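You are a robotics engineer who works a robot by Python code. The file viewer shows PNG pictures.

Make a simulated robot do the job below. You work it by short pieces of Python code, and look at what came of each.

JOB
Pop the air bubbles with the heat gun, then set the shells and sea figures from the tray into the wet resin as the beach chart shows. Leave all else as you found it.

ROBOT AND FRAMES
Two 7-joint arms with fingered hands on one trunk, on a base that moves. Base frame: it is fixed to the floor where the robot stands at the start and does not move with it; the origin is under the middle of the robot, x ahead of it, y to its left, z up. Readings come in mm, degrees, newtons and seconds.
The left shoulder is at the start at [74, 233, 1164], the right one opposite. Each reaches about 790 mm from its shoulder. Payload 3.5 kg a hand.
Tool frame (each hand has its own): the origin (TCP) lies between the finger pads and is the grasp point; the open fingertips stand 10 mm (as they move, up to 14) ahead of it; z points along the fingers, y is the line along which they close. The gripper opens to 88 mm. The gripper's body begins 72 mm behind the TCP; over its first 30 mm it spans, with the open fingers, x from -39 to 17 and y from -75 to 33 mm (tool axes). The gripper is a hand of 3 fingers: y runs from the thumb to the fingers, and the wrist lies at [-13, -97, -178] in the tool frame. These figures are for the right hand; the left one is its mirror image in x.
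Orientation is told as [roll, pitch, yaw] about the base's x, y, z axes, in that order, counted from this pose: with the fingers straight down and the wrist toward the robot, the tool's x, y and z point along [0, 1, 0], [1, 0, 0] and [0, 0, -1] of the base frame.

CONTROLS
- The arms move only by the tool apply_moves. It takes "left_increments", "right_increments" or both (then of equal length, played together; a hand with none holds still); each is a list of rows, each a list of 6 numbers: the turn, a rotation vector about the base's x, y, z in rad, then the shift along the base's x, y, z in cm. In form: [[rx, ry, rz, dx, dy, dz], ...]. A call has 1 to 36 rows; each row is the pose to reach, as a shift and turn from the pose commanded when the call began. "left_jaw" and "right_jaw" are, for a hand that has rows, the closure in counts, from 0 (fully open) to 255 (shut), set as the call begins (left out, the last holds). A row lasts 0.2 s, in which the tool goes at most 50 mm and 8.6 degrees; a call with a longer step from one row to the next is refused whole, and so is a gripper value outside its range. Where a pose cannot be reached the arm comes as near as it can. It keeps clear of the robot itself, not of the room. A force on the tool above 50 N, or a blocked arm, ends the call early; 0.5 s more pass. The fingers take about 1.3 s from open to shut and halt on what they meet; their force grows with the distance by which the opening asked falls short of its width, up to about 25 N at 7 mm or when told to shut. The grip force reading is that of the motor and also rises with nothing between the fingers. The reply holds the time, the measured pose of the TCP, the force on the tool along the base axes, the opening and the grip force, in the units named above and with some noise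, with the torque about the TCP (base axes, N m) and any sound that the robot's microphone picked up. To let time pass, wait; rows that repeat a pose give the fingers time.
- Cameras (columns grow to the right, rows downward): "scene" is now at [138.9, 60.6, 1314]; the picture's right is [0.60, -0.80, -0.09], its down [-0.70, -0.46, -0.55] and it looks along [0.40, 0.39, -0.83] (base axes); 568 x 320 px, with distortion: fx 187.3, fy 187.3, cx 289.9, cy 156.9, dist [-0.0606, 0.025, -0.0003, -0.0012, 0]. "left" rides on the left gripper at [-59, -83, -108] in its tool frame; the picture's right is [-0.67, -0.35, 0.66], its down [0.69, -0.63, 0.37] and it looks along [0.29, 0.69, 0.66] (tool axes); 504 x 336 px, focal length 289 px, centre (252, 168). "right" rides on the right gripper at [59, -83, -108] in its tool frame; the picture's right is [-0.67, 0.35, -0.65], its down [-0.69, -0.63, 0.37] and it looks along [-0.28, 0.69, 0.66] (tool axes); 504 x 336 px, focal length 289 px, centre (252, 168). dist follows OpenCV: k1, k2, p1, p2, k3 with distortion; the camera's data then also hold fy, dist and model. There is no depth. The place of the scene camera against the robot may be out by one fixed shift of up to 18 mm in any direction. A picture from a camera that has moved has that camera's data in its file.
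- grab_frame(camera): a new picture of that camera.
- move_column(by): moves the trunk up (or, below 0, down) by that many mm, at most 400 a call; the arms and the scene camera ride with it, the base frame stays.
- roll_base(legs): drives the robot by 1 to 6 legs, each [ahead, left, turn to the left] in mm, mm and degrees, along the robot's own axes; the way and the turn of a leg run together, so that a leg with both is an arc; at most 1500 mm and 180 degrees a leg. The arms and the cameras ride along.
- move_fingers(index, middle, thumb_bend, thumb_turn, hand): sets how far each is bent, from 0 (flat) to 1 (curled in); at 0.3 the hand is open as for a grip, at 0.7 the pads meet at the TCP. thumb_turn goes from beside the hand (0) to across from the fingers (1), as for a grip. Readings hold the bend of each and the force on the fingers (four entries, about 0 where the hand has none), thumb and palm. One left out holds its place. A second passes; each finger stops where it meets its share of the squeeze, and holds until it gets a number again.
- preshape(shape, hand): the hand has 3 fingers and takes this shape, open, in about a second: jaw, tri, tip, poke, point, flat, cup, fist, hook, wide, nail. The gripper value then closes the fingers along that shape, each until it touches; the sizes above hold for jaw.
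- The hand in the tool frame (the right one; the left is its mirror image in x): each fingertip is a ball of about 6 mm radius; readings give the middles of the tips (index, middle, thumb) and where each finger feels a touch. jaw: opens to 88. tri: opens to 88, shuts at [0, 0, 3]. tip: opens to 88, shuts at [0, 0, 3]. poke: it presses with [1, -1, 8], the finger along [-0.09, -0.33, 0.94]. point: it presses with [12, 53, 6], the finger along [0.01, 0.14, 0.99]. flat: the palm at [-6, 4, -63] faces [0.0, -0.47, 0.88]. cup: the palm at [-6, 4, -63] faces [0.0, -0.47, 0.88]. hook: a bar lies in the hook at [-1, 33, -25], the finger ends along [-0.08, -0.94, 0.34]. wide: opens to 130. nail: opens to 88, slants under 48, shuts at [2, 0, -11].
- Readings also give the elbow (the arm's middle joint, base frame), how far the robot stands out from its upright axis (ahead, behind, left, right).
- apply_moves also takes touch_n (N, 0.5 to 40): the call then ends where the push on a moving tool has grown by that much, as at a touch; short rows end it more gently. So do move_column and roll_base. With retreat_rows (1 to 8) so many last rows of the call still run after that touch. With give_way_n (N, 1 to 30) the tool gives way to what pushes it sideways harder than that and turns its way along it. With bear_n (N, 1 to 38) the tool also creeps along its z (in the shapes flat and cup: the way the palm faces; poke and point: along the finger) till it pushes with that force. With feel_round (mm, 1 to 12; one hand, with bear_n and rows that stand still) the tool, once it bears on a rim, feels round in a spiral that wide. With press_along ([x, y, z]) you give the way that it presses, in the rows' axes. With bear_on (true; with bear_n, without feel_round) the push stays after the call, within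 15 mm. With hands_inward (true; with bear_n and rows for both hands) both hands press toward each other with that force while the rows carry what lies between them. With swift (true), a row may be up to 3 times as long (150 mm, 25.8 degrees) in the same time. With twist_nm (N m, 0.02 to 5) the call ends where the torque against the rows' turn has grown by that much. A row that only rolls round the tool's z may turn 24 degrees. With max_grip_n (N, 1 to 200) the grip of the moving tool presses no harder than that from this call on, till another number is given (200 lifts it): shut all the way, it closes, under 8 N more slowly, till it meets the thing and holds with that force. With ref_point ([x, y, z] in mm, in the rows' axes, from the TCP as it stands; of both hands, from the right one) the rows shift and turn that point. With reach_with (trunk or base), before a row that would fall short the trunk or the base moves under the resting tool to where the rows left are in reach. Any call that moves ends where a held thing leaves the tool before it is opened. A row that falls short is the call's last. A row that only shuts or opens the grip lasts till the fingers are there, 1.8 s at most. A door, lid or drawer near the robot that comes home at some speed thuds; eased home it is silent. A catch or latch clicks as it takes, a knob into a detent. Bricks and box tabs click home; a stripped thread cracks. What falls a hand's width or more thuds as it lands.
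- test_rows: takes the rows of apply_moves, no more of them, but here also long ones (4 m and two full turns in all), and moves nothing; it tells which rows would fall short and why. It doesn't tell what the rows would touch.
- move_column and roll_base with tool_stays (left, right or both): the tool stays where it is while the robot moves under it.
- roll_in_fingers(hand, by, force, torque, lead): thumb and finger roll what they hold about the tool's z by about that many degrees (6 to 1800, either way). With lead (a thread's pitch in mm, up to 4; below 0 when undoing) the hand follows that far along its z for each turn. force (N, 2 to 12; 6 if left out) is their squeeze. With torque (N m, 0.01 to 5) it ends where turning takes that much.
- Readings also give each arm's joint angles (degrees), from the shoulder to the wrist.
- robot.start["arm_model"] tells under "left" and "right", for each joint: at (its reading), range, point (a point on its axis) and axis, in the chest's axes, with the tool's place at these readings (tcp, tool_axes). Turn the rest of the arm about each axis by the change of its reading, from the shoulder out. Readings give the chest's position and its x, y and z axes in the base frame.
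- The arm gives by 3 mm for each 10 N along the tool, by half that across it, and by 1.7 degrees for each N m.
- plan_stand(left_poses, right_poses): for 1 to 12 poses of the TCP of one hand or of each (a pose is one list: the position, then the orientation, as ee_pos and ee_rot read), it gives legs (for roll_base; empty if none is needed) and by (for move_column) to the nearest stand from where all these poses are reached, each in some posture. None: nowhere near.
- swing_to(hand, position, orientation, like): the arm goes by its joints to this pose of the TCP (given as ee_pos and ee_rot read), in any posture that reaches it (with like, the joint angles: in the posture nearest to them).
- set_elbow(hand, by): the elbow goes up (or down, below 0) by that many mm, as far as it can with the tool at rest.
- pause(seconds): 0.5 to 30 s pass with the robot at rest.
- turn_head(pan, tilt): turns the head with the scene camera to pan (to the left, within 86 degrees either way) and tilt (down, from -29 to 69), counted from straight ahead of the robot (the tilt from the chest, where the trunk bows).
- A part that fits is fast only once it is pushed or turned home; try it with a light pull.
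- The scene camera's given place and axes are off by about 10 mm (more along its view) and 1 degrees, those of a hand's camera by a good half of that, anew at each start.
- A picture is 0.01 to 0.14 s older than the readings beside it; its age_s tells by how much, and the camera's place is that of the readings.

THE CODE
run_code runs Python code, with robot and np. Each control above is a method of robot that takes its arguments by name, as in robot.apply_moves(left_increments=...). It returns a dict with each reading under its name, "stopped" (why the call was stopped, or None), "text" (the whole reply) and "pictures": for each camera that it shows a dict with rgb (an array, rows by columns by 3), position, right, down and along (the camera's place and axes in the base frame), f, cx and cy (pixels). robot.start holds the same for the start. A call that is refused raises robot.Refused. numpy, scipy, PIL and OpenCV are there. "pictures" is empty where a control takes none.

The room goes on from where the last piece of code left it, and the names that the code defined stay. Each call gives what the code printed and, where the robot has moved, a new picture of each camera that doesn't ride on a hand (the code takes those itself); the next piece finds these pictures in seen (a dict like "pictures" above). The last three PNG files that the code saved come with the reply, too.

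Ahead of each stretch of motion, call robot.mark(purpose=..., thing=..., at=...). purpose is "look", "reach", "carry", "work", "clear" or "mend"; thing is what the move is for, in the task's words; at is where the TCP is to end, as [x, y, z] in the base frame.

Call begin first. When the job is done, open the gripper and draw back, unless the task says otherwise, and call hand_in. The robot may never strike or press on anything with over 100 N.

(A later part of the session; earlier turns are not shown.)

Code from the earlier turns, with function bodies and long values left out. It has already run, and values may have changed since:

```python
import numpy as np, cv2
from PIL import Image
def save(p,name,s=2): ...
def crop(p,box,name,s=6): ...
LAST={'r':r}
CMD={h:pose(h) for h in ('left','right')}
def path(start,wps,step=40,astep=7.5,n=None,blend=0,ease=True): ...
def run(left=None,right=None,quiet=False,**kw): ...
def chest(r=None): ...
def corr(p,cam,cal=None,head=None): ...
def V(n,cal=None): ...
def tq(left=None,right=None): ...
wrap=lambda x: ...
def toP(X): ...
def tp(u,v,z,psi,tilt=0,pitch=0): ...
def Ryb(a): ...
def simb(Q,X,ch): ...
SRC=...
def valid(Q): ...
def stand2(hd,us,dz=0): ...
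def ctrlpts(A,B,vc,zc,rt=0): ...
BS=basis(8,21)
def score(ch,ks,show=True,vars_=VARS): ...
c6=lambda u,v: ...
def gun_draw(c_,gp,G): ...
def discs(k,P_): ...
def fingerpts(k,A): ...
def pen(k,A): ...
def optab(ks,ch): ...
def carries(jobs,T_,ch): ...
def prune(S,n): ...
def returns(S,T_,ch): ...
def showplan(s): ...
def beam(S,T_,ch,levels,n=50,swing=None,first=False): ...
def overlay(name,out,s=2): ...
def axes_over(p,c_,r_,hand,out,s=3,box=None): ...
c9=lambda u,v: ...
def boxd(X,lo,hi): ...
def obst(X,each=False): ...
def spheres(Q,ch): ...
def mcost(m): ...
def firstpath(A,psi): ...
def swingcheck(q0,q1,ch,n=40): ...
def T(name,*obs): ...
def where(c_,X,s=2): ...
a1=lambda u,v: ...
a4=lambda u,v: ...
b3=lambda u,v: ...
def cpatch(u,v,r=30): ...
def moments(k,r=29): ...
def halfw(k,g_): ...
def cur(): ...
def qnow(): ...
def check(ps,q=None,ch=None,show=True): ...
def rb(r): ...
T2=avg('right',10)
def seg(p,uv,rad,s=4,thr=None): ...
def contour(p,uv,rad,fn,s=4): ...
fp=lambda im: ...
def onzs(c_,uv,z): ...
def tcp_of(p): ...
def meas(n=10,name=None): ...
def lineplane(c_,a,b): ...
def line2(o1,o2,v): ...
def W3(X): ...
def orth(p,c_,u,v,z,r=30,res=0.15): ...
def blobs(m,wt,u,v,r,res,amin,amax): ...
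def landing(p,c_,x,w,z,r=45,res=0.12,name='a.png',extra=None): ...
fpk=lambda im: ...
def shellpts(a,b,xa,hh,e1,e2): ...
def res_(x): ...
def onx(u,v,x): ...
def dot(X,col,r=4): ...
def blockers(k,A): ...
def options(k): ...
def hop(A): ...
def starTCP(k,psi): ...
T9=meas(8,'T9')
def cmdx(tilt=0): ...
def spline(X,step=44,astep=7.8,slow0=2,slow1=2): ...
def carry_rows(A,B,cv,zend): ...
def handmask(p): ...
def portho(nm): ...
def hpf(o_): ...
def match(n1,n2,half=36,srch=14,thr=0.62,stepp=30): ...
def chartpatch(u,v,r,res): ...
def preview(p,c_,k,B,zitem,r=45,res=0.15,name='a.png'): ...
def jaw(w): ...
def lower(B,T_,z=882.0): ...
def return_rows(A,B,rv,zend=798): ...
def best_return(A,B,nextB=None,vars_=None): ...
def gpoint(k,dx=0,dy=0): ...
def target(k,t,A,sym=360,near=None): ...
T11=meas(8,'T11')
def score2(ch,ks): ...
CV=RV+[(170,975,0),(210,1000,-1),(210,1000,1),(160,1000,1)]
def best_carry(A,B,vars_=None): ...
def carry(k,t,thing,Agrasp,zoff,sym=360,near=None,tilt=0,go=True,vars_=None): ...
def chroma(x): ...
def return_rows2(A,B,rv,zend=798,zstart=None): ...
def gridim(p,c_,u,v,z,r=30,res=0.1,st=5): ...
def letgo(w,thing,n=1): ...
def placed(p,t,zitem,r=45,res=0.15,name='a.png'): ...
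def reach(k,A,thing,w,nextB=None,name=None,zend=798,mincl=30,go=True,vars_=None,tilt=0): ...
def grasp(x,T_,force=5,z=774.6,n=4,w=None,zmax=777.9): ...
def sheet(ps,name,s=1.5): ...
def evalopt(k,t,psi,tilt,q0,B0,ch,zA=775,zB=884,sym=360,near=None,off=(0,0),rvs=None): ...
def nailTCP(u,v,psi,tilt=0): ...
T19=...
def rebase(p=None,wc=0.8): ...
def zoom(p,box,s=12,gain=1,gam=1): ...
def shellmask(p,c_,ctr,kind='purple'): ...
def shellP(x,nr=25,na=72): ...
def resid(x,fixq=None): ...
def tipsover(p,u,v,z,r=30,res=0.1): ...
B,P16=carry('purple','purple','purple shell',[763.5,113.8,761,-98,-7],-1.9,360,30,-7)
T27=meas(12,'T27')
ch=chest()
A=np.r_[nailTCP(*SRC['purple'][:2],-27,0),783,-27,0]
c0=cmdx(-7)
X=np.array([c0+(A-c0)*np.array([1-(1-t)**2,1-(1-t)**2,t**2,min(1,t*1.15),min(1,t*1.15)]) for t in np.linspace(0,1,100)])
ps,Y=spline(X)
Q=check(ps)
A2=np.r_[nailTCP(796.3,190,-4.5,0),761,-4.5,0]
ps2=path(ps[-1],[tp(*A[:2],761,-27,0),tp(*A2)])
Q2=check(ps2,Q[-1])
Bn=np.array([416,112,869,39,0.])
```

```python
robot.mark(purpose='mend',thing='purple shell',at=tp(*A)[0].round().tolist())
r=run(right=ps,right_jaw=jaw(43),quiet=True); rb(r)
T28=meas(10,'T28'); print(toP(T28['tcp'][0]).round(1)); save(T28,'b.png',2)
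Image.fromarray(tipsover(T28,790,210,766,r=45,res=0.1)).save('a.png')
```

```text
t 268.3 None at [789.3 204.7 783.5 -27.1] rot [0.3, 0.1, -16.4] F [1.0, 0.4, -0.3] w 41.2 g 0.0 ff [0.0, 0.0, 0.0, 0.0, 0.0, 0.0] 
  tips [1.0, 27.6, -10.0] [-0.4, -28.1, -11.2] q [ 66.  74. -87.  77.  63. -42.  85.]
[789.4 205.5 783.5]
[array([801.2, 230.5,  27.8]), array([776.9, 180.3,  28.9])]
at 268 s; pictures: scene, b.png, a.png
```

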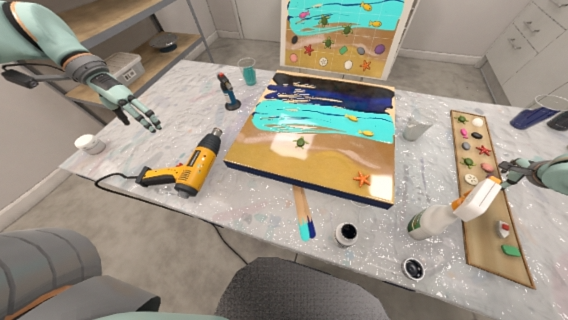

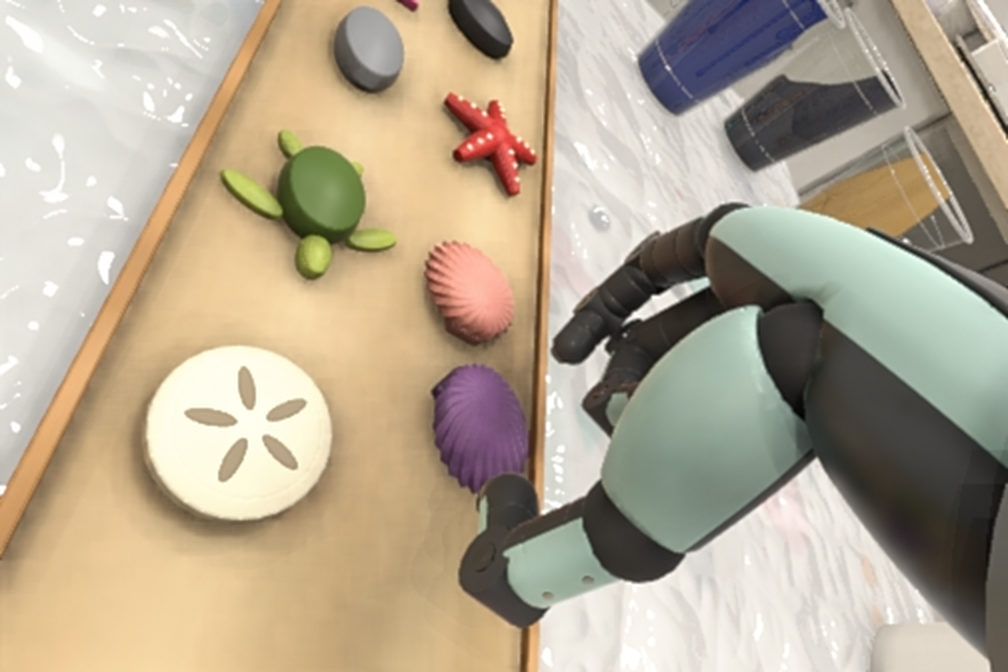

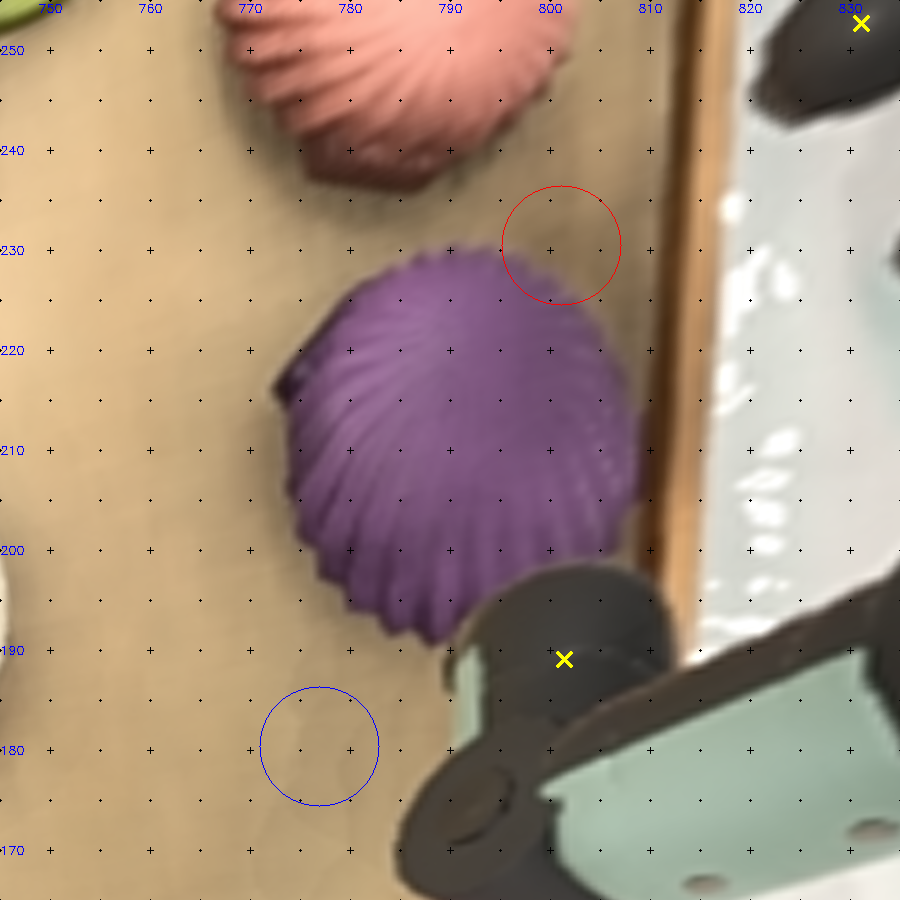

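```python
SRC['purple']=(790.7,207.9,138)
def nailTCP(u,v,psi,tilt=0,x=0.6):
    P_,R_=tp(u,v,770,psi,tilt); return toP(P_-R_@[x,0,-11.2])[:2]
def naildown(A,p,press=4,zmax=763.8,w=None):
    rebase(p); c0=cmdx(A[4]); zs=[z for z in (789,785,781,777,773,769,766,763.5,761.5,760,758.8) if z<c0[2]-2]
    ps=[tp(*(np.r_[c0[:2]+(A[:2]-c0[:2])*min(1,(i+1)/3),z,c0[3]+wrap(A[3]-c0[3])*min(1,(i+1)/3),A[4]])) for i,z in enumerate(zs)]
    kw={} if w is None else dict(right_jaw=jaw(w))
    r=run(right=ps,touch_n=2.0,quiet=True,**kw); rb(r)
    if cur()[2]>zmax: print('TOUCHED HIGH'); return False
    if press: r=run(right=[CMD['right']]*2,bear_n=press,press_along=[0,0,-1],quiet=True); rb(r)
    return True
def nailshut(force=5,press=4,n=4):
    kw=dict(bear_n=press,press_along=[0,0,-1]) if press else {}
    r=run(right=[CMD['right']]*n,right_jaw=255,max_grip_n=force,quiet=True,**kw); rb(r); print([l for l in r['text'].split('\n') if l.startswith(('right_mean','right_bend'))])
    p=meas(8); print(toP(p['tcp'][0]).round(1)); return p
A=np.r_[nailTCP(*SRC['purple'][:2],-27,0),761,-27,0]
if naildown(A,T28):
    T29=meas(8); print(toP(T29['tcp'][0]).round(1)); ff=LAST['r']['right_finger forces']
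    if min(ff[0],ff[4])>0.4:
        T30=nailshut(); Image.fromarray(np.hstack([tipsover(T29,790,210,766,r=35),tipsover(T30,790,210,766,r=35)])).save('a.png'); crop(T30,(170,130,340,320),'c.png',5)
    else: Image.fromarray(tipsover(T29,790,210,766,r=35)).save('a.png')
```

```text
resync right
t 270.5 stopped in row 9 (right hand): the force on the tool changed by as much as was asked; the commanded pose now lies on the row's line, as far along as the tool got at [792.6 208.7 761.8 -27.1] rot [0.3, 0.0, -16.4] F [-0.9, 0.0, 0.8] w 41.9 g 0.0 ff [0.9, 0.0, 0.0, 0.1, 0.3, 0.0] 
  tips [1.0, 27.6, -10.0] [-0.4, -28.1, -11.2] q [ 64.  72. -86.  73.  61. -40.  85.]
  >> right_touch: [[3.2, 25.2, -4.3], -, -]
t 271.1 None at [792.2 208.4 761.6 -27.2] rot [0.2, -0.1, -16.5] F [-0.4, -1.1, 2.9] w 43.1 g 0.1 ff [1.7, 0.0, 0.1, 0.0, 0.9, 0.0] 
  tips [0.4, 28.2, -11.0] [-0.4, -28.1, -11.2] q [ 64.  71. -86.  73.  61. -40.  85.]
  >> right_touch: [[2.9, 26.5, -4.4], -, [-2.7, -24.6, -4.1]]
[791.2 207.1 761.7]
t 272.4 None at [791.9 208.2 761.1 -27. ] rot [0.3, -0.1, -16.3] F [-0.3, -0.1, 5.4] w 30.9 g 5.0 ff [6.0, 0.0, 0.0, 0.0, 6.9, 0.0] 
  tips [1.2, 20.5, -10.9] [1.4, -23.3, -12.1] q [ 64.  71. -86.  73.  61. -40.  85.]
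  >> right_touch: [[1.5, 15.5, -8.3], -, [0.1, -19.9, -4.4]]
['right_mean force: [0.06, -0.26, 3.26]', 'right_bend: [0.69, 0.95, 0.45, 1.0]']
[791.7 206.1 760.8]
[array([803.8, 232.3,   7. ]), array([778.8, 181.9,   7.1])]
[array([800.1, 224.8,   6. ]), array([779.8, 186. ,   7.2])]
at 272 s; pictures: scene, a.png, c.png
```

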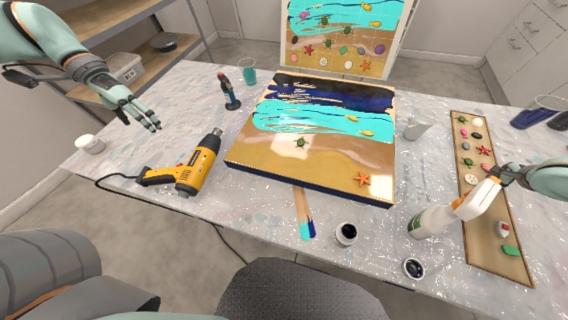

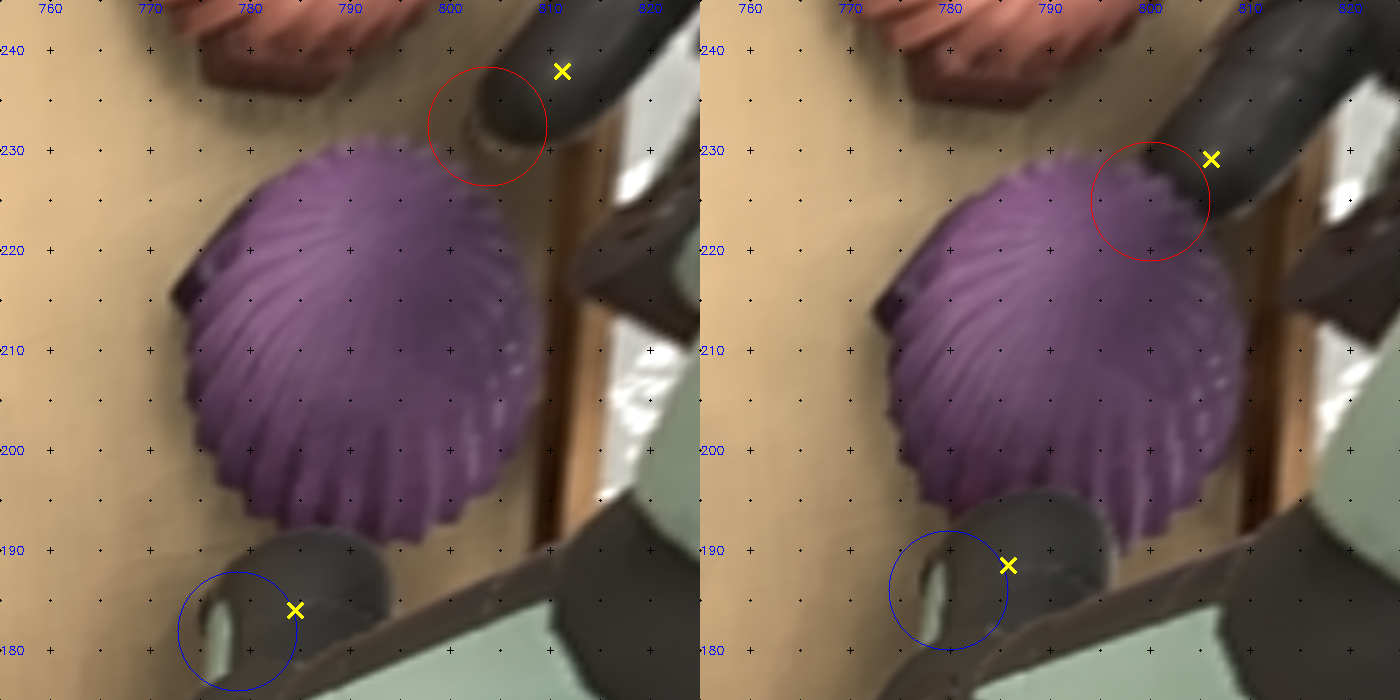

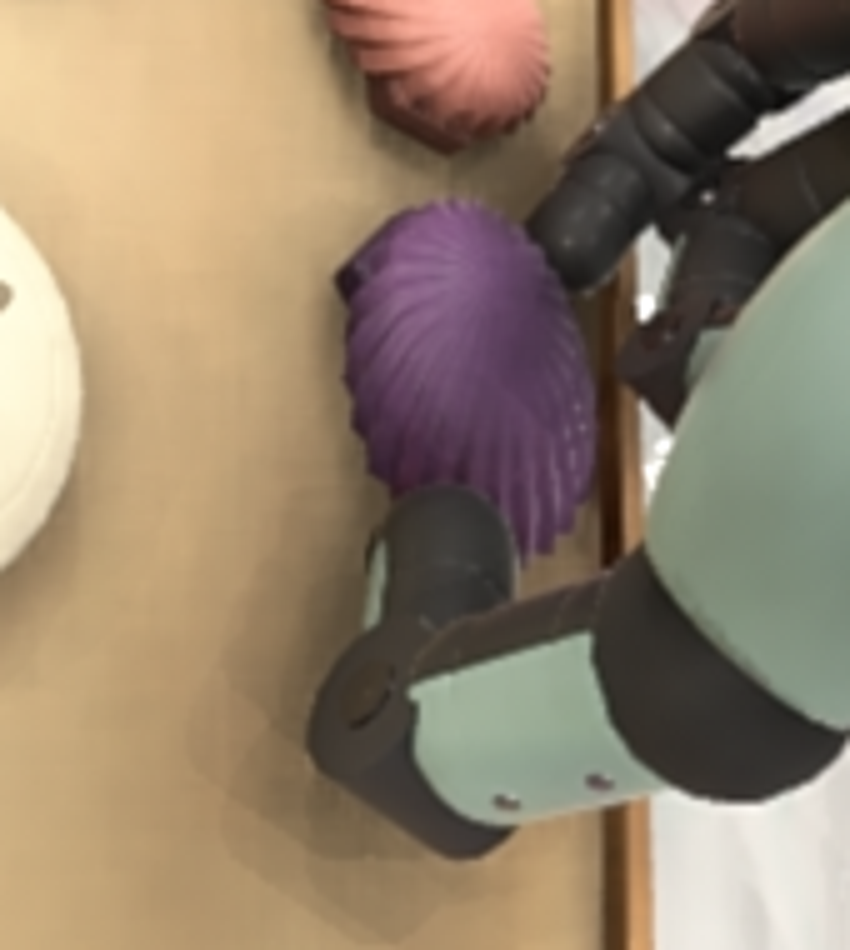

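```python
rebase(T30); c0=cmdx(0); e=np.array([797.5,190,c0[2]+7.9,-4.5,0])
robot.mark(purpose='mend',thing='purple shell',at=tp(*e)[0].round().tolist())
def mix(a,b,fuv,dz,fpsi): return tp(a[0]+(b[0]-a[0])*fuv[0],a[1]+(b[1]-a[1])*fuv[1],a[2]+dz,a[3]+(b[3]-a[3])*fpsi,a[4])
ps=[mix(c0,e,(0,0),1.5,0),mix(c0,e,(-.1,.1),4,.1),mix(c0,e,(-.15,.4),7,.4),mix(c0,e,(0,.75),8.2,.72),mix(c0,e,(.5,1),8.2,1),mix(c0,e,(1,1),7.8,1),mix(c0,e,(1,1),6.6,1)]
r=run(right=ps,quiet=True); rb(r)
T31=meas(8); print(toP(T31['tcp'][0]).round(1)); Image.fromarray(tipsover(T31,795,195,769,r=35)).save('a.png'); crop(T31,(170,130,340,320),'c.png',5)
```

```text
resync right
t 273.9 stopped in row 6 (right hand): the held thing left the tool; the commanded pose is now the measured one at [790.9 196.6 766.9 -11.9] rot [-0.2, 0.2, -1.2] F [0.4, -0.5, 0.5] w 17.2 g 0.0 ff [0.5, 0.0, 0.0, 0.1, 0.4, 0.0] 
  tips [2.0, 12.0, -10.4] [2.0, -17.6, -10.5] q [ 65.  75. -90.  74.  69. -27.  60.]
  >> right_touch: [[5.4, 9.1, -3.6], -, [6.4, -12.5, -5.3]]
  >> stopped in row 6 (right hand): the held thing left the tool; the commanded pose is now the measured one
[790.5 196.  765.5]
[array([791. , 208.2,  10.2]), array([784.9, 179.2,  10.4])]
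at 274 s; pictures: scene, a.png, c.png
```

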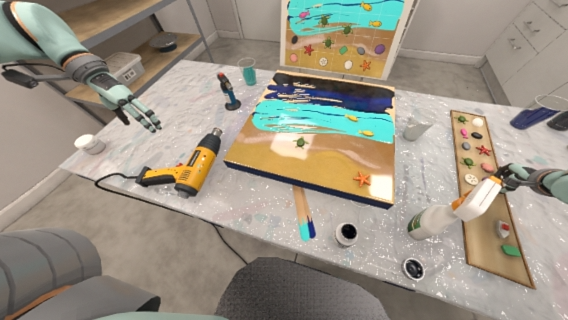

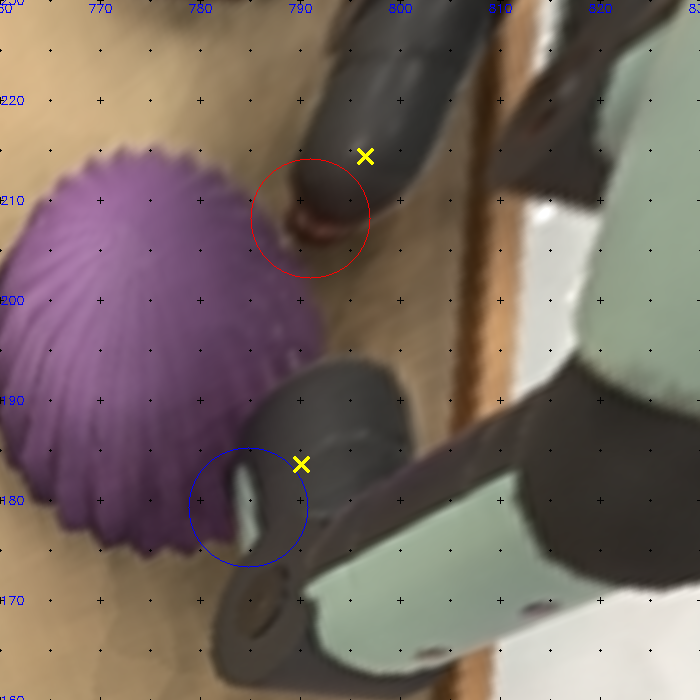

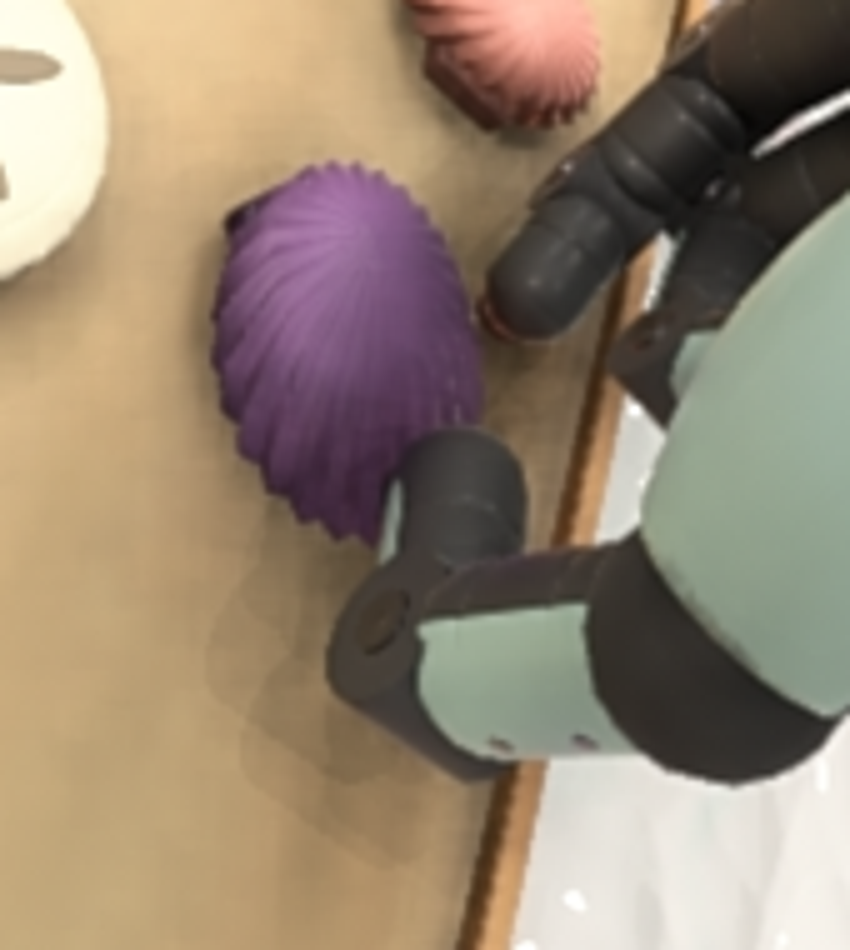

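```python
T32=meas(10); Image.fromarray(np.hstack([tipsover(T32,778,197,766,r=35),gridim(T28,V('T28'),790,208,766,r=35)])).save('a.png'); print(toP(corr(T32,'right')['position']).round())
Image.fromarray(np.vstack([np.hstack([zoom(T28,(65,165,175,270),7),zoom(T19,(15,155,125,260),7)]),np.hstack([zoom(T2,(110,70,190,145),7)[:525,:560],zoom(T9,(100,125,190,200),7),zoom(T11,(0,0,50,75),7)])])).save('b.png')
```

```text
[array([791. , 208.2,  10.2]), array([784.9, 179.2,  10.4])]
[711. 118. 875.]
at 274 s; pictures: a.png, b.png
```

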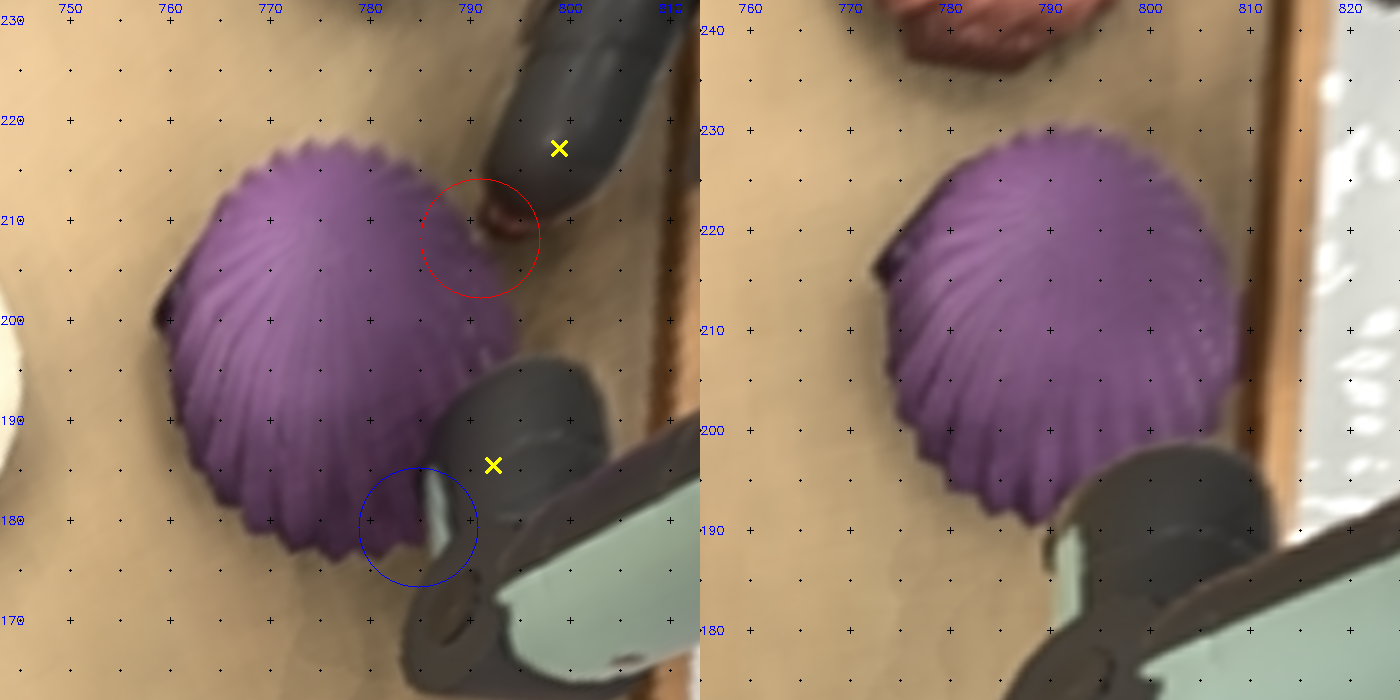

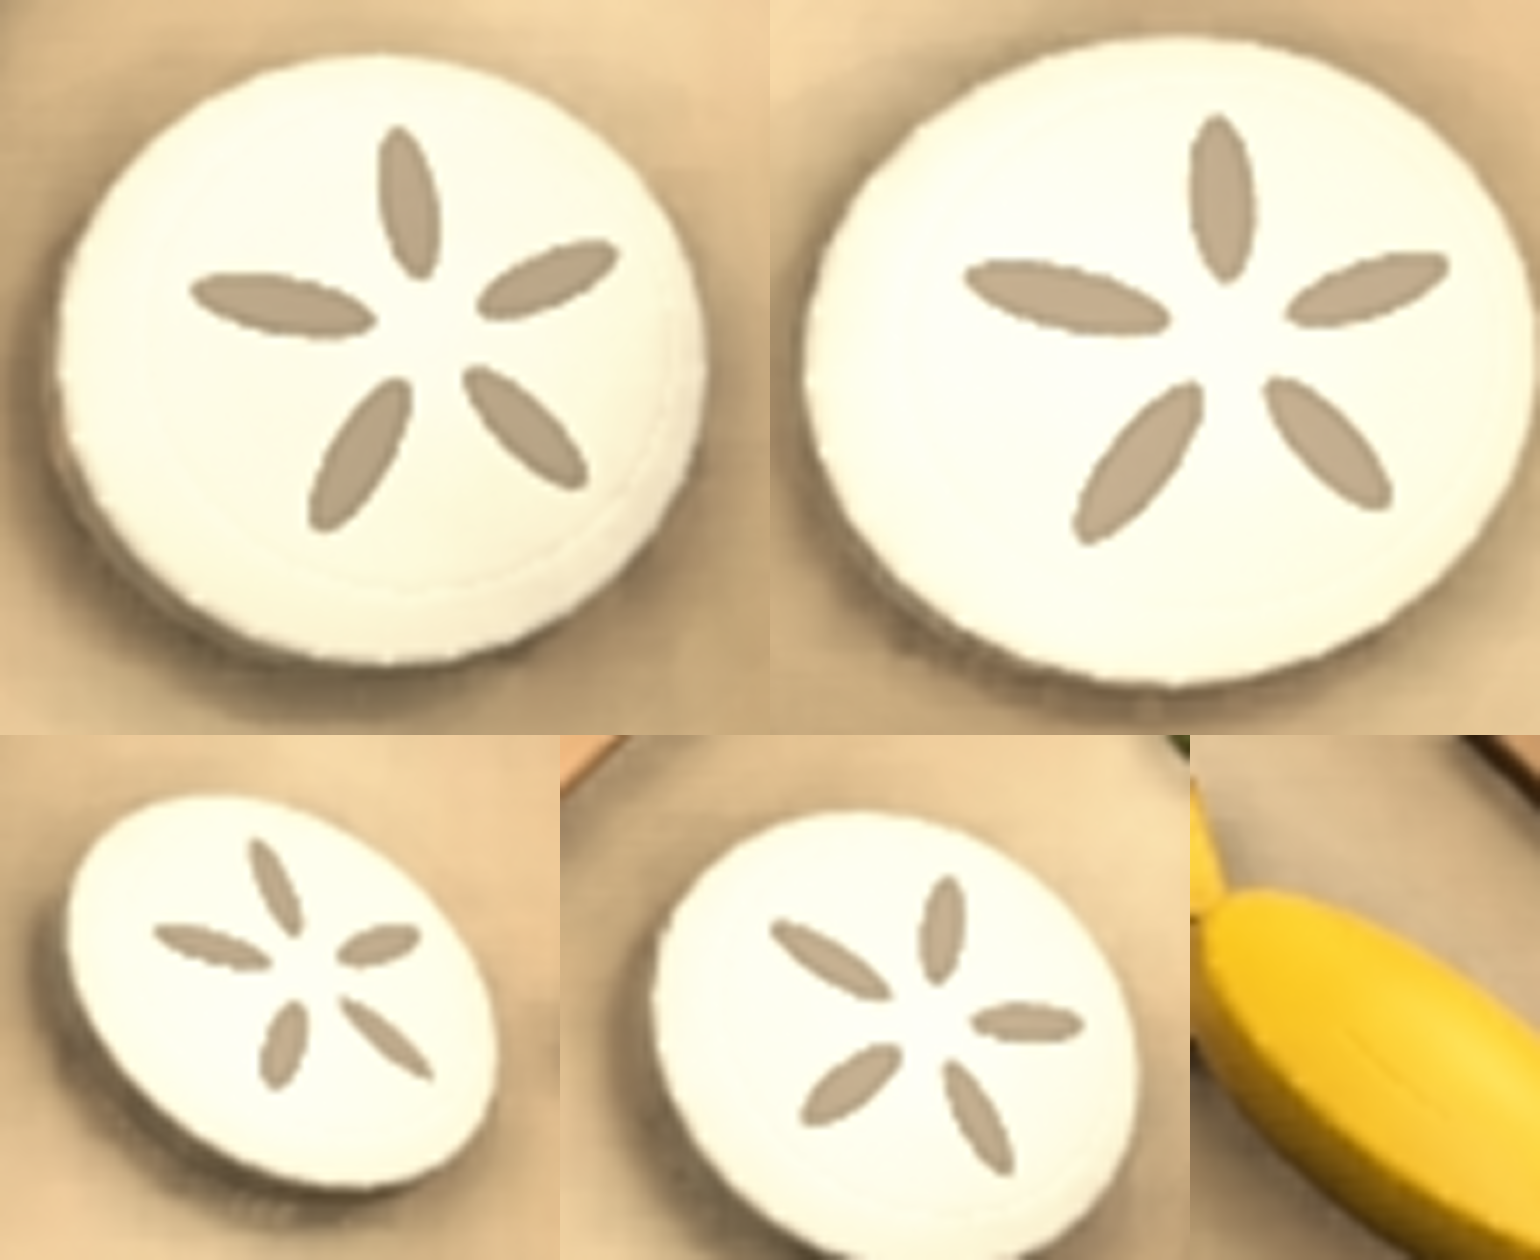

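```python
SRC['purple']=(777,193.7,147)
rebase(T32); c0=cmdx(0); A=np.r_[gpoint('purple',4,0),775,-33,0]; print(A)
robot.mark(purpose='mend',thing='purple shell',at=tp(*A)[0].round().tolist())
ps=[mix(c0,A,(-.05,0),5,0),mix(c0,A,(.1,.1),13,.2),mix(c0,A,(.55,.55),20,.55),mix(c0,A,(.9,.9),24,.87),mix(c0,A,(1,1),25,1)]
r=run(right=ps,quiet=True); rb(r)
r=robot.preshape(shape='tip',hand='right'); LAST['r']=r; rb(r)
T33=meas(10,'T33'); print(toP(T33['tcp'][0]).round(1)); Image.fromarray(gridim(T33,V('T33'),778,197,766,r=35)).save('a.png'); save(T33,'b.png',2)
```

```text
[773.64531773 195.87855614 775.         -33.           0.        ]
t 275.4 None at [776.  197.1 790.9 -33.1] rot [0.0, 0.0, -22.4] F [-0.4, -0.1, 1.1] w 0.2 g 0.1 ff [0.0, 0.0, 0.0, 0.0, 0.0, 0.0] 
  tips [2.5, 8.8, -10.3] [1.3, -4.5, -10.6] q [ 66.  75. -84.  83.  61. -52.  98.]
t 276.3 None at [776.1 197.1 791.1 -33. ] rot [0.0, 0.0, -22.3] F [0.0, -0.7, -0.4] w 81.4 g 0.1 ff [0.1, 0.0, 0.0, 0.1, 0.0, 0.1] 
  tips [-0.1, 47.3, 3.2] [0.1, -48.0, 2.2] q [ 66.  75. -84.  83.  61. -52.  98.]
[774.7 196.1 790.5]
at 277 s; pictures: scene, a.png, b.png
```

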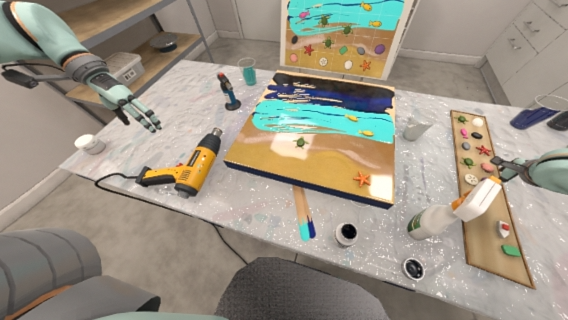

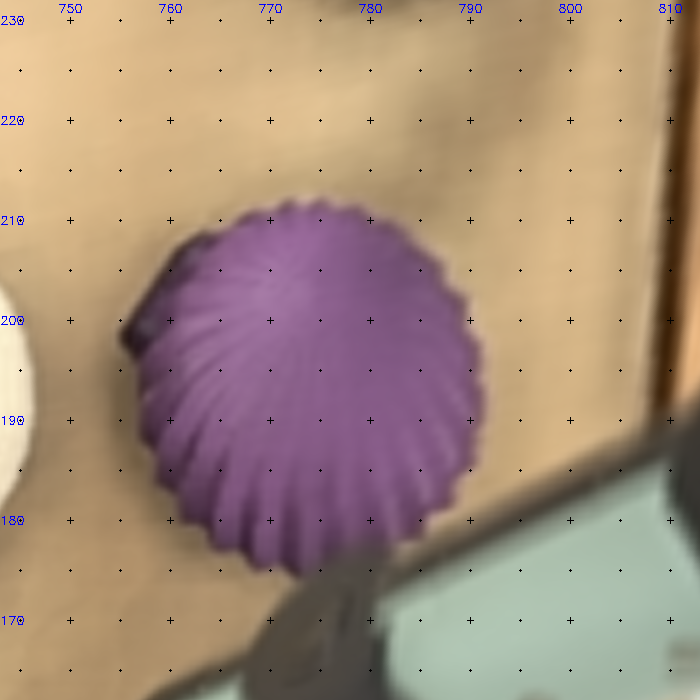

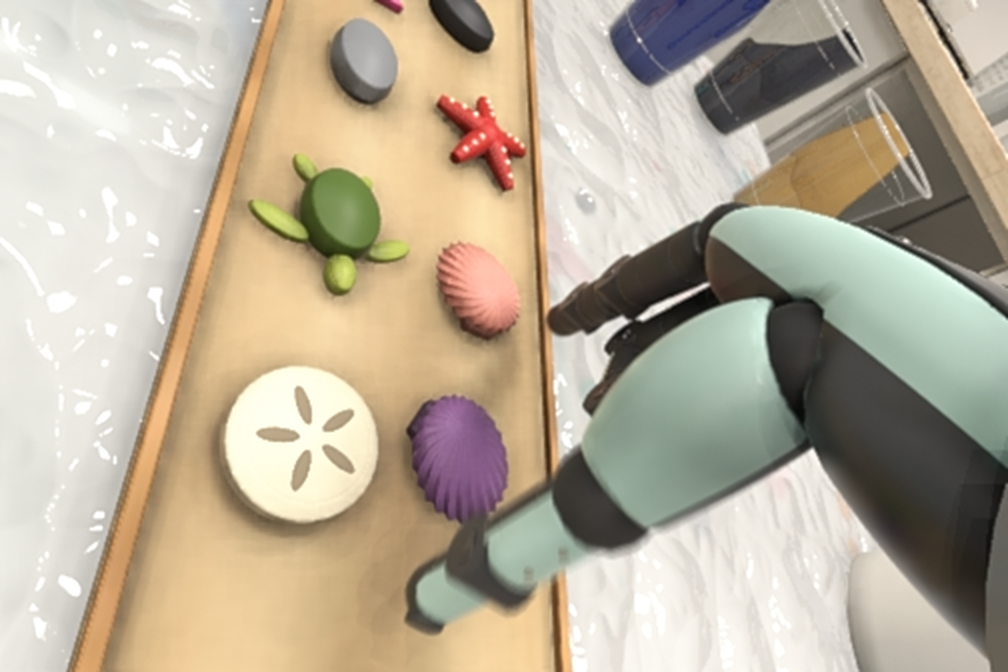

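```python
SRC['purple']=(774,191.6,144)
A=np.r_[gpoint('purple',4,0),775,-36,0]
def tipdown(A,p,w,press=6,zmax=778,zs=(794,790,787,784,781,778.5,776.5,775,773.5)):
    rebase(p); c0=cmdx(A[4]); zs=[z for z in zs if z<c0[2]-0.5]
    ps=[tp(*(np.r_[c0[:2]+(A[:2]-c0[:2])*min(1,(i+1)/3),z,c0[3]+wrap(A[3]-c0[3])*min(1,(i+1)/3),A[4]])) for i,z in enumerate(zs)]
    kw={} if w is None else dict(right_jaw=jaw(w))
    r=run(right=ps,touch_n=2.0,quiet=True,**kw); rb(r)
    if cur()[2]>zmax: print('TOUCHED HIGH'); return False
    if press: r=run(right=[CMD['right']]*2,bear_n=press,press_along=[0,0,-1],quiet=True); rb(r)
    return True
if tipdown(A,T33,42,zs=(789.5,788,786,783.5,781,778.5,776.5,775,773.5)):
    T34=meas(8); print(toP(T34['tcp'][0]).round(1)); ff=LAST['r']['right_finger forces']
    if min(ff[0],ff[4])>0.4:
        T35=nailshut(force=4,press=6,n=5); Image.fromarray(np.hstack([tipsover(T34,775,195,766,r=35),tipsover(T35,775,195,766,r=35)])).save('a.png'); crop(T35,(170,130,340,320),'c.png',5)
    else: Image.fromarray(tipsover(T34,775,195,766,r=35)).save('a.png')
```

```text
resync right
t 281.0 stopped in row 9 (right hand): the force on the tool changed by as much as was asked; the commanded pose now lies on the row's line, as far along as the tool got at [769.5 193.3 777.  -36.2] rot [0.0, 0.0, -25.5] F [0.2, 0.6, 1.3] w 40.6 g 0.1 ff [1.1, 0.1, 0.1, 0.0, 0.0, 0.0] 
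  tips [-0.2, 26.4, 2.9] [0.3, -27.2, 1.6] q [ 64.  73. -84.  82.  60. -55. 103.]
  >> right_touch: [[3.3, 29.6, 10.2], -, -]
t 281.5 None at [769.5 193.3 776.9 -36.2] rot [0.0, -0.1, -25.5] F [-0.3, -0.5, 3.4] w 40.6 g 0.0 ff [2.6, 0.0, 0.1, 0.0, 1.7, 0.0] 
  tips [-0.2, 26.4, 2.9] [0.3, -27.2, 1.6] q [ 64.  73. -84.  82.  59. -55. 103.]
  >> right_touch: [[3.2, 29.1, 10.5], -, [3.0, -29.9, 9.7]]
[770.  193.6 774.6]
t 283.0 None at [770.3 194.3 776.1 -36.2] rot [0.1, -0.4, -25.5] F [0.5, -0.6, 7.6] w 24.7 g 4.4 ff [7.7, 0.1, 0.1, 0.0, 3.8, 0.1] 
  tips [0.1, 20.8, 4.1] [-0.5, -19.7, 3.3] q [ 64.  73. -84.  82.  59. -55. 103.]
  >> right_touch: [[0.4, 20.0, 8.7], -, [-0.1, -16.9, 6.4]]
['right_mean force: [0.59, -0.28, 6.23]', 'right_bend: [0.56, 0.96, 0.59, 1.0]']
[769.9 193.7 775.6]
[array([785.7, 214.8,   6.1]), array([753.7, 171.8,   7.2])]
[array([782.2, 210.6,   5.9]), array([758.7, 177.6,   6.5])]
at 283 s; pictures: scene, a.png, c.png
```

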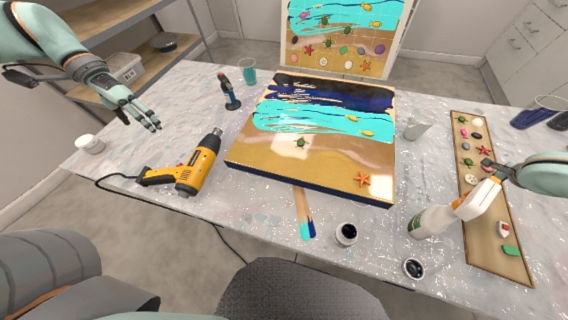

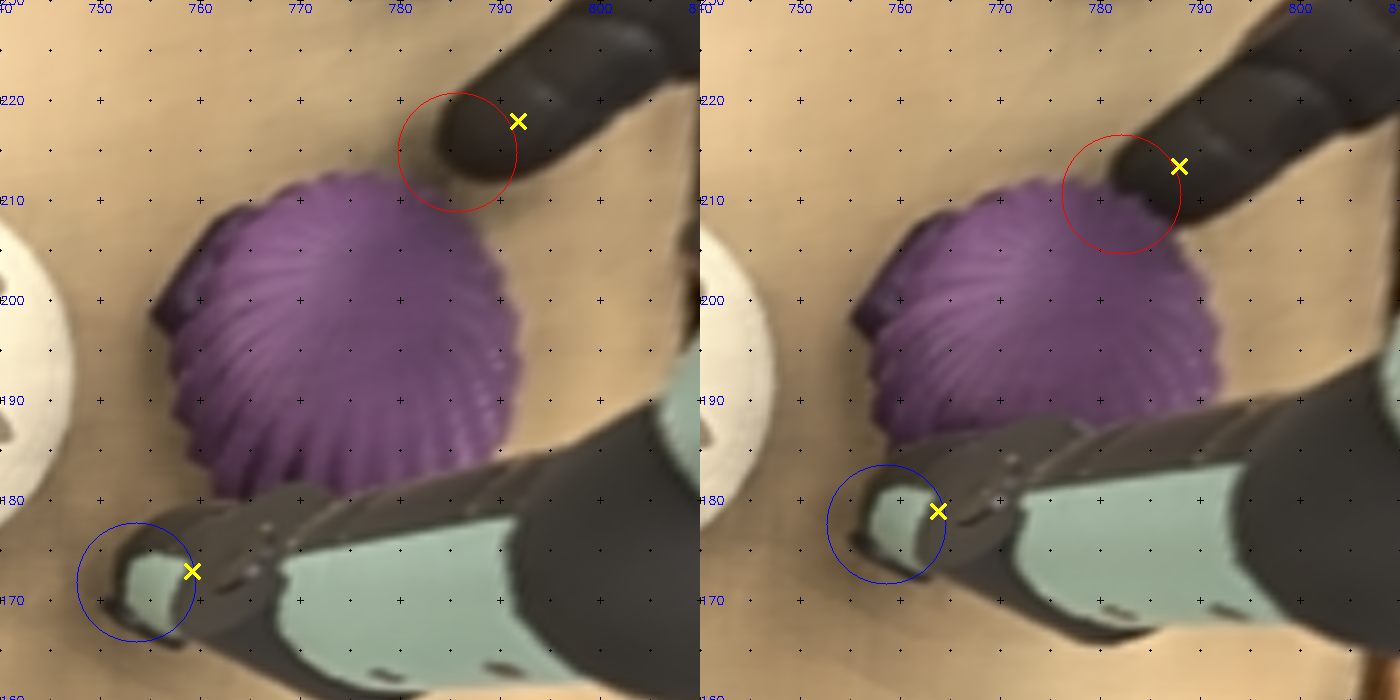

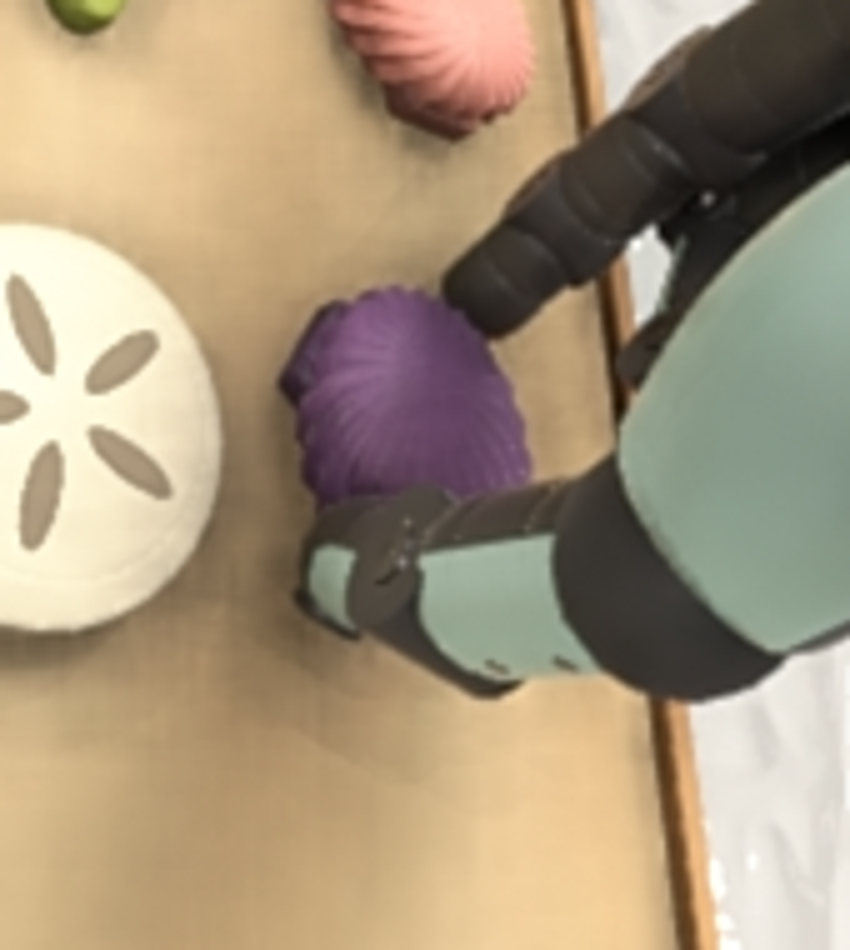

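```python
rebase(T35); c0=cmdx(0)
r=run(right=[tp(*(c0+[0,0,dz,0,0])) for dz in (1,2.5,5,7.8)],quiet=True); rb(r)
T36=meas(8); print(toP(T36['tcp'][0]).round(1)); Image.fromarray(np.hstack([tipsover(T35,775,195,766,r=35),tipsover(T36,775,195,766,r=35)])).save('a.png'); crop(T36,(170,130,340,320),'c.png',5)
```

```text
t 284.3 None at [770.  193.  782.1 -36.1] rot [0.0, 0.1, -25.4] F [0.9, -0.3, 1.7] w 19.1 g 3.9 ff [1.8, 0.0, 0.1, 0.0, 1.8, 0.0] 
  tips [0.0, 14.0, 3.3] [-0.1, -14.0, 2.0] q [ 65.  74. -84.  83.  60. -56. 103.]
  >> right_touch: [[0.6, 14.6, 8.5], -, [0.0, -12.5, 6.7]]
[768.8 193.3 780.2]
[array([782.2, 210.6,   5.9]), array([758.7, 177.6,   6.5])]
[array([777.1, 204.6,  11.2]), array([760.6, 182. ,  12.6])]
at 284 s; pictures: scene, a.png, c.png
```

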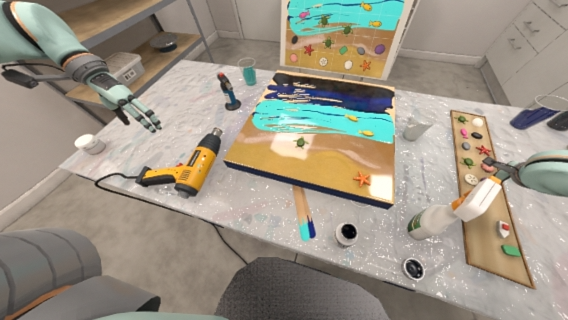

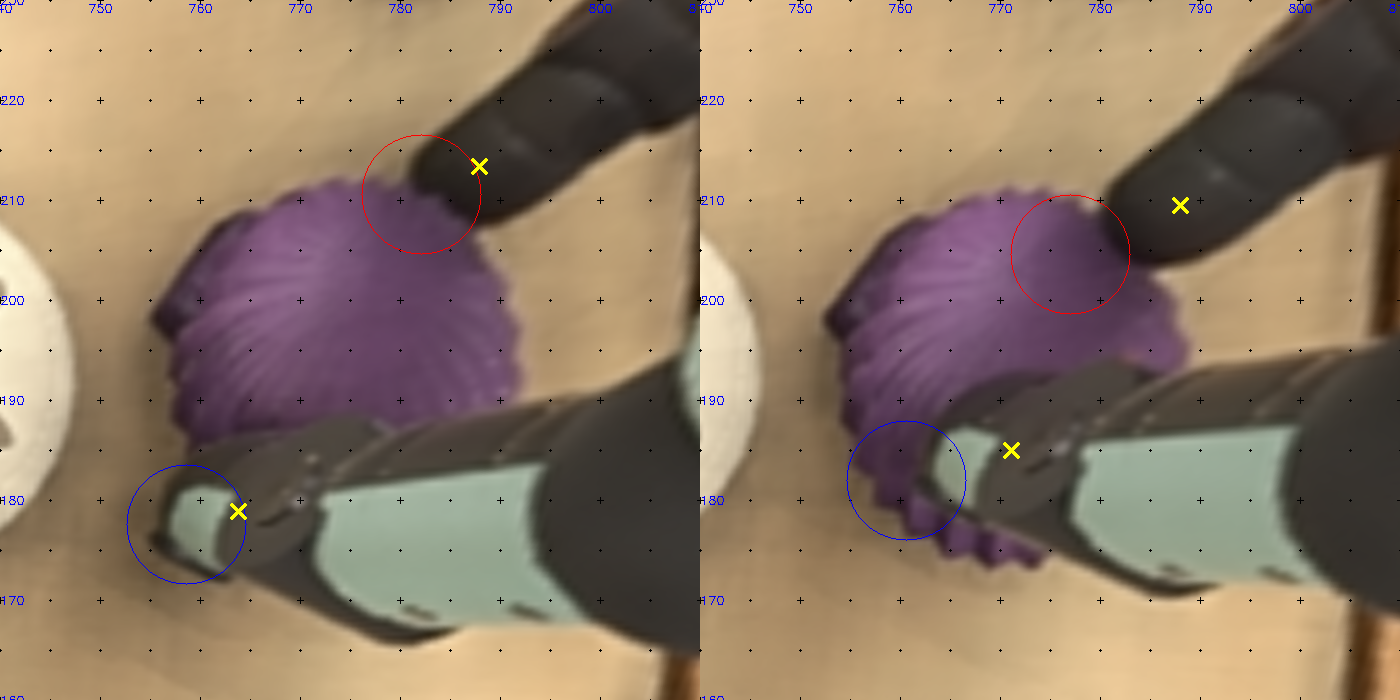

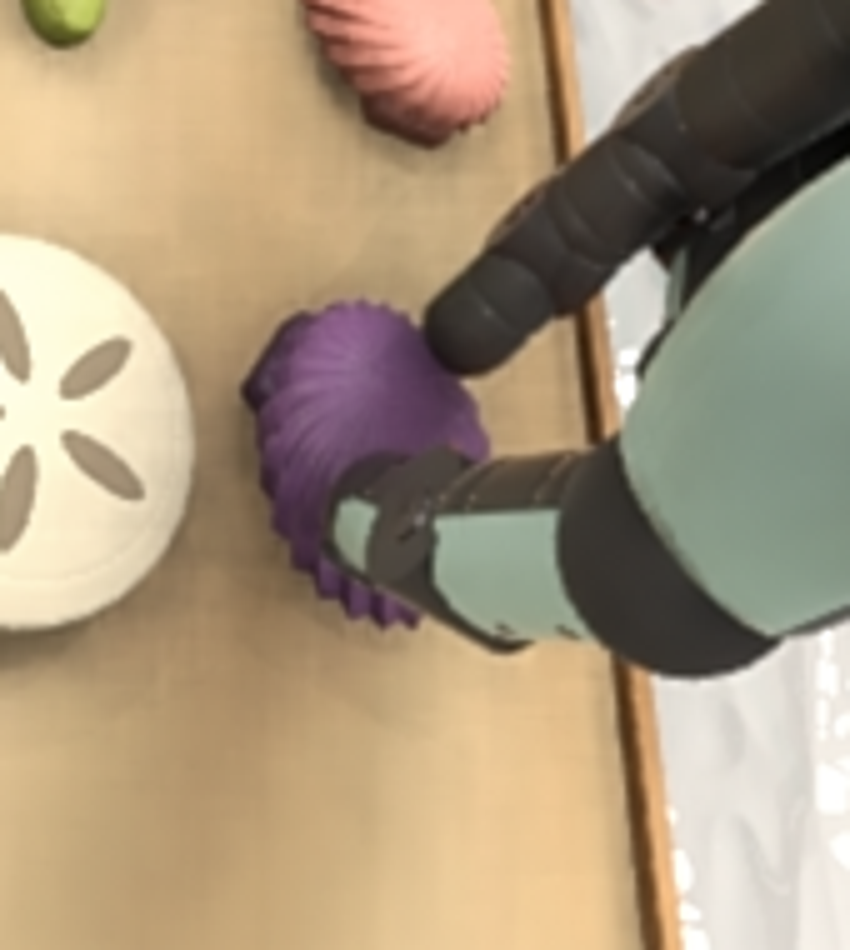

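```python
ims=[]
for p in (T9,T19,T28,T33):
    c_=corr(p,'right'); print((toP(c_['position'])-[725,191,766]).round()); ims.append(gridim(p,c_,726,191,766,r=28,res=0.1))
Image.fromarray(np.vstack([np.hstack(ims[:2]),np.hstack(ims[2:])])).save('a.png')
```

```text
[-18. -84. 140.]
[-44.  17. 131.]
[-33. -41. 127.]
[-52. -40. 134.]
at 284 s; pictures: a.png
```

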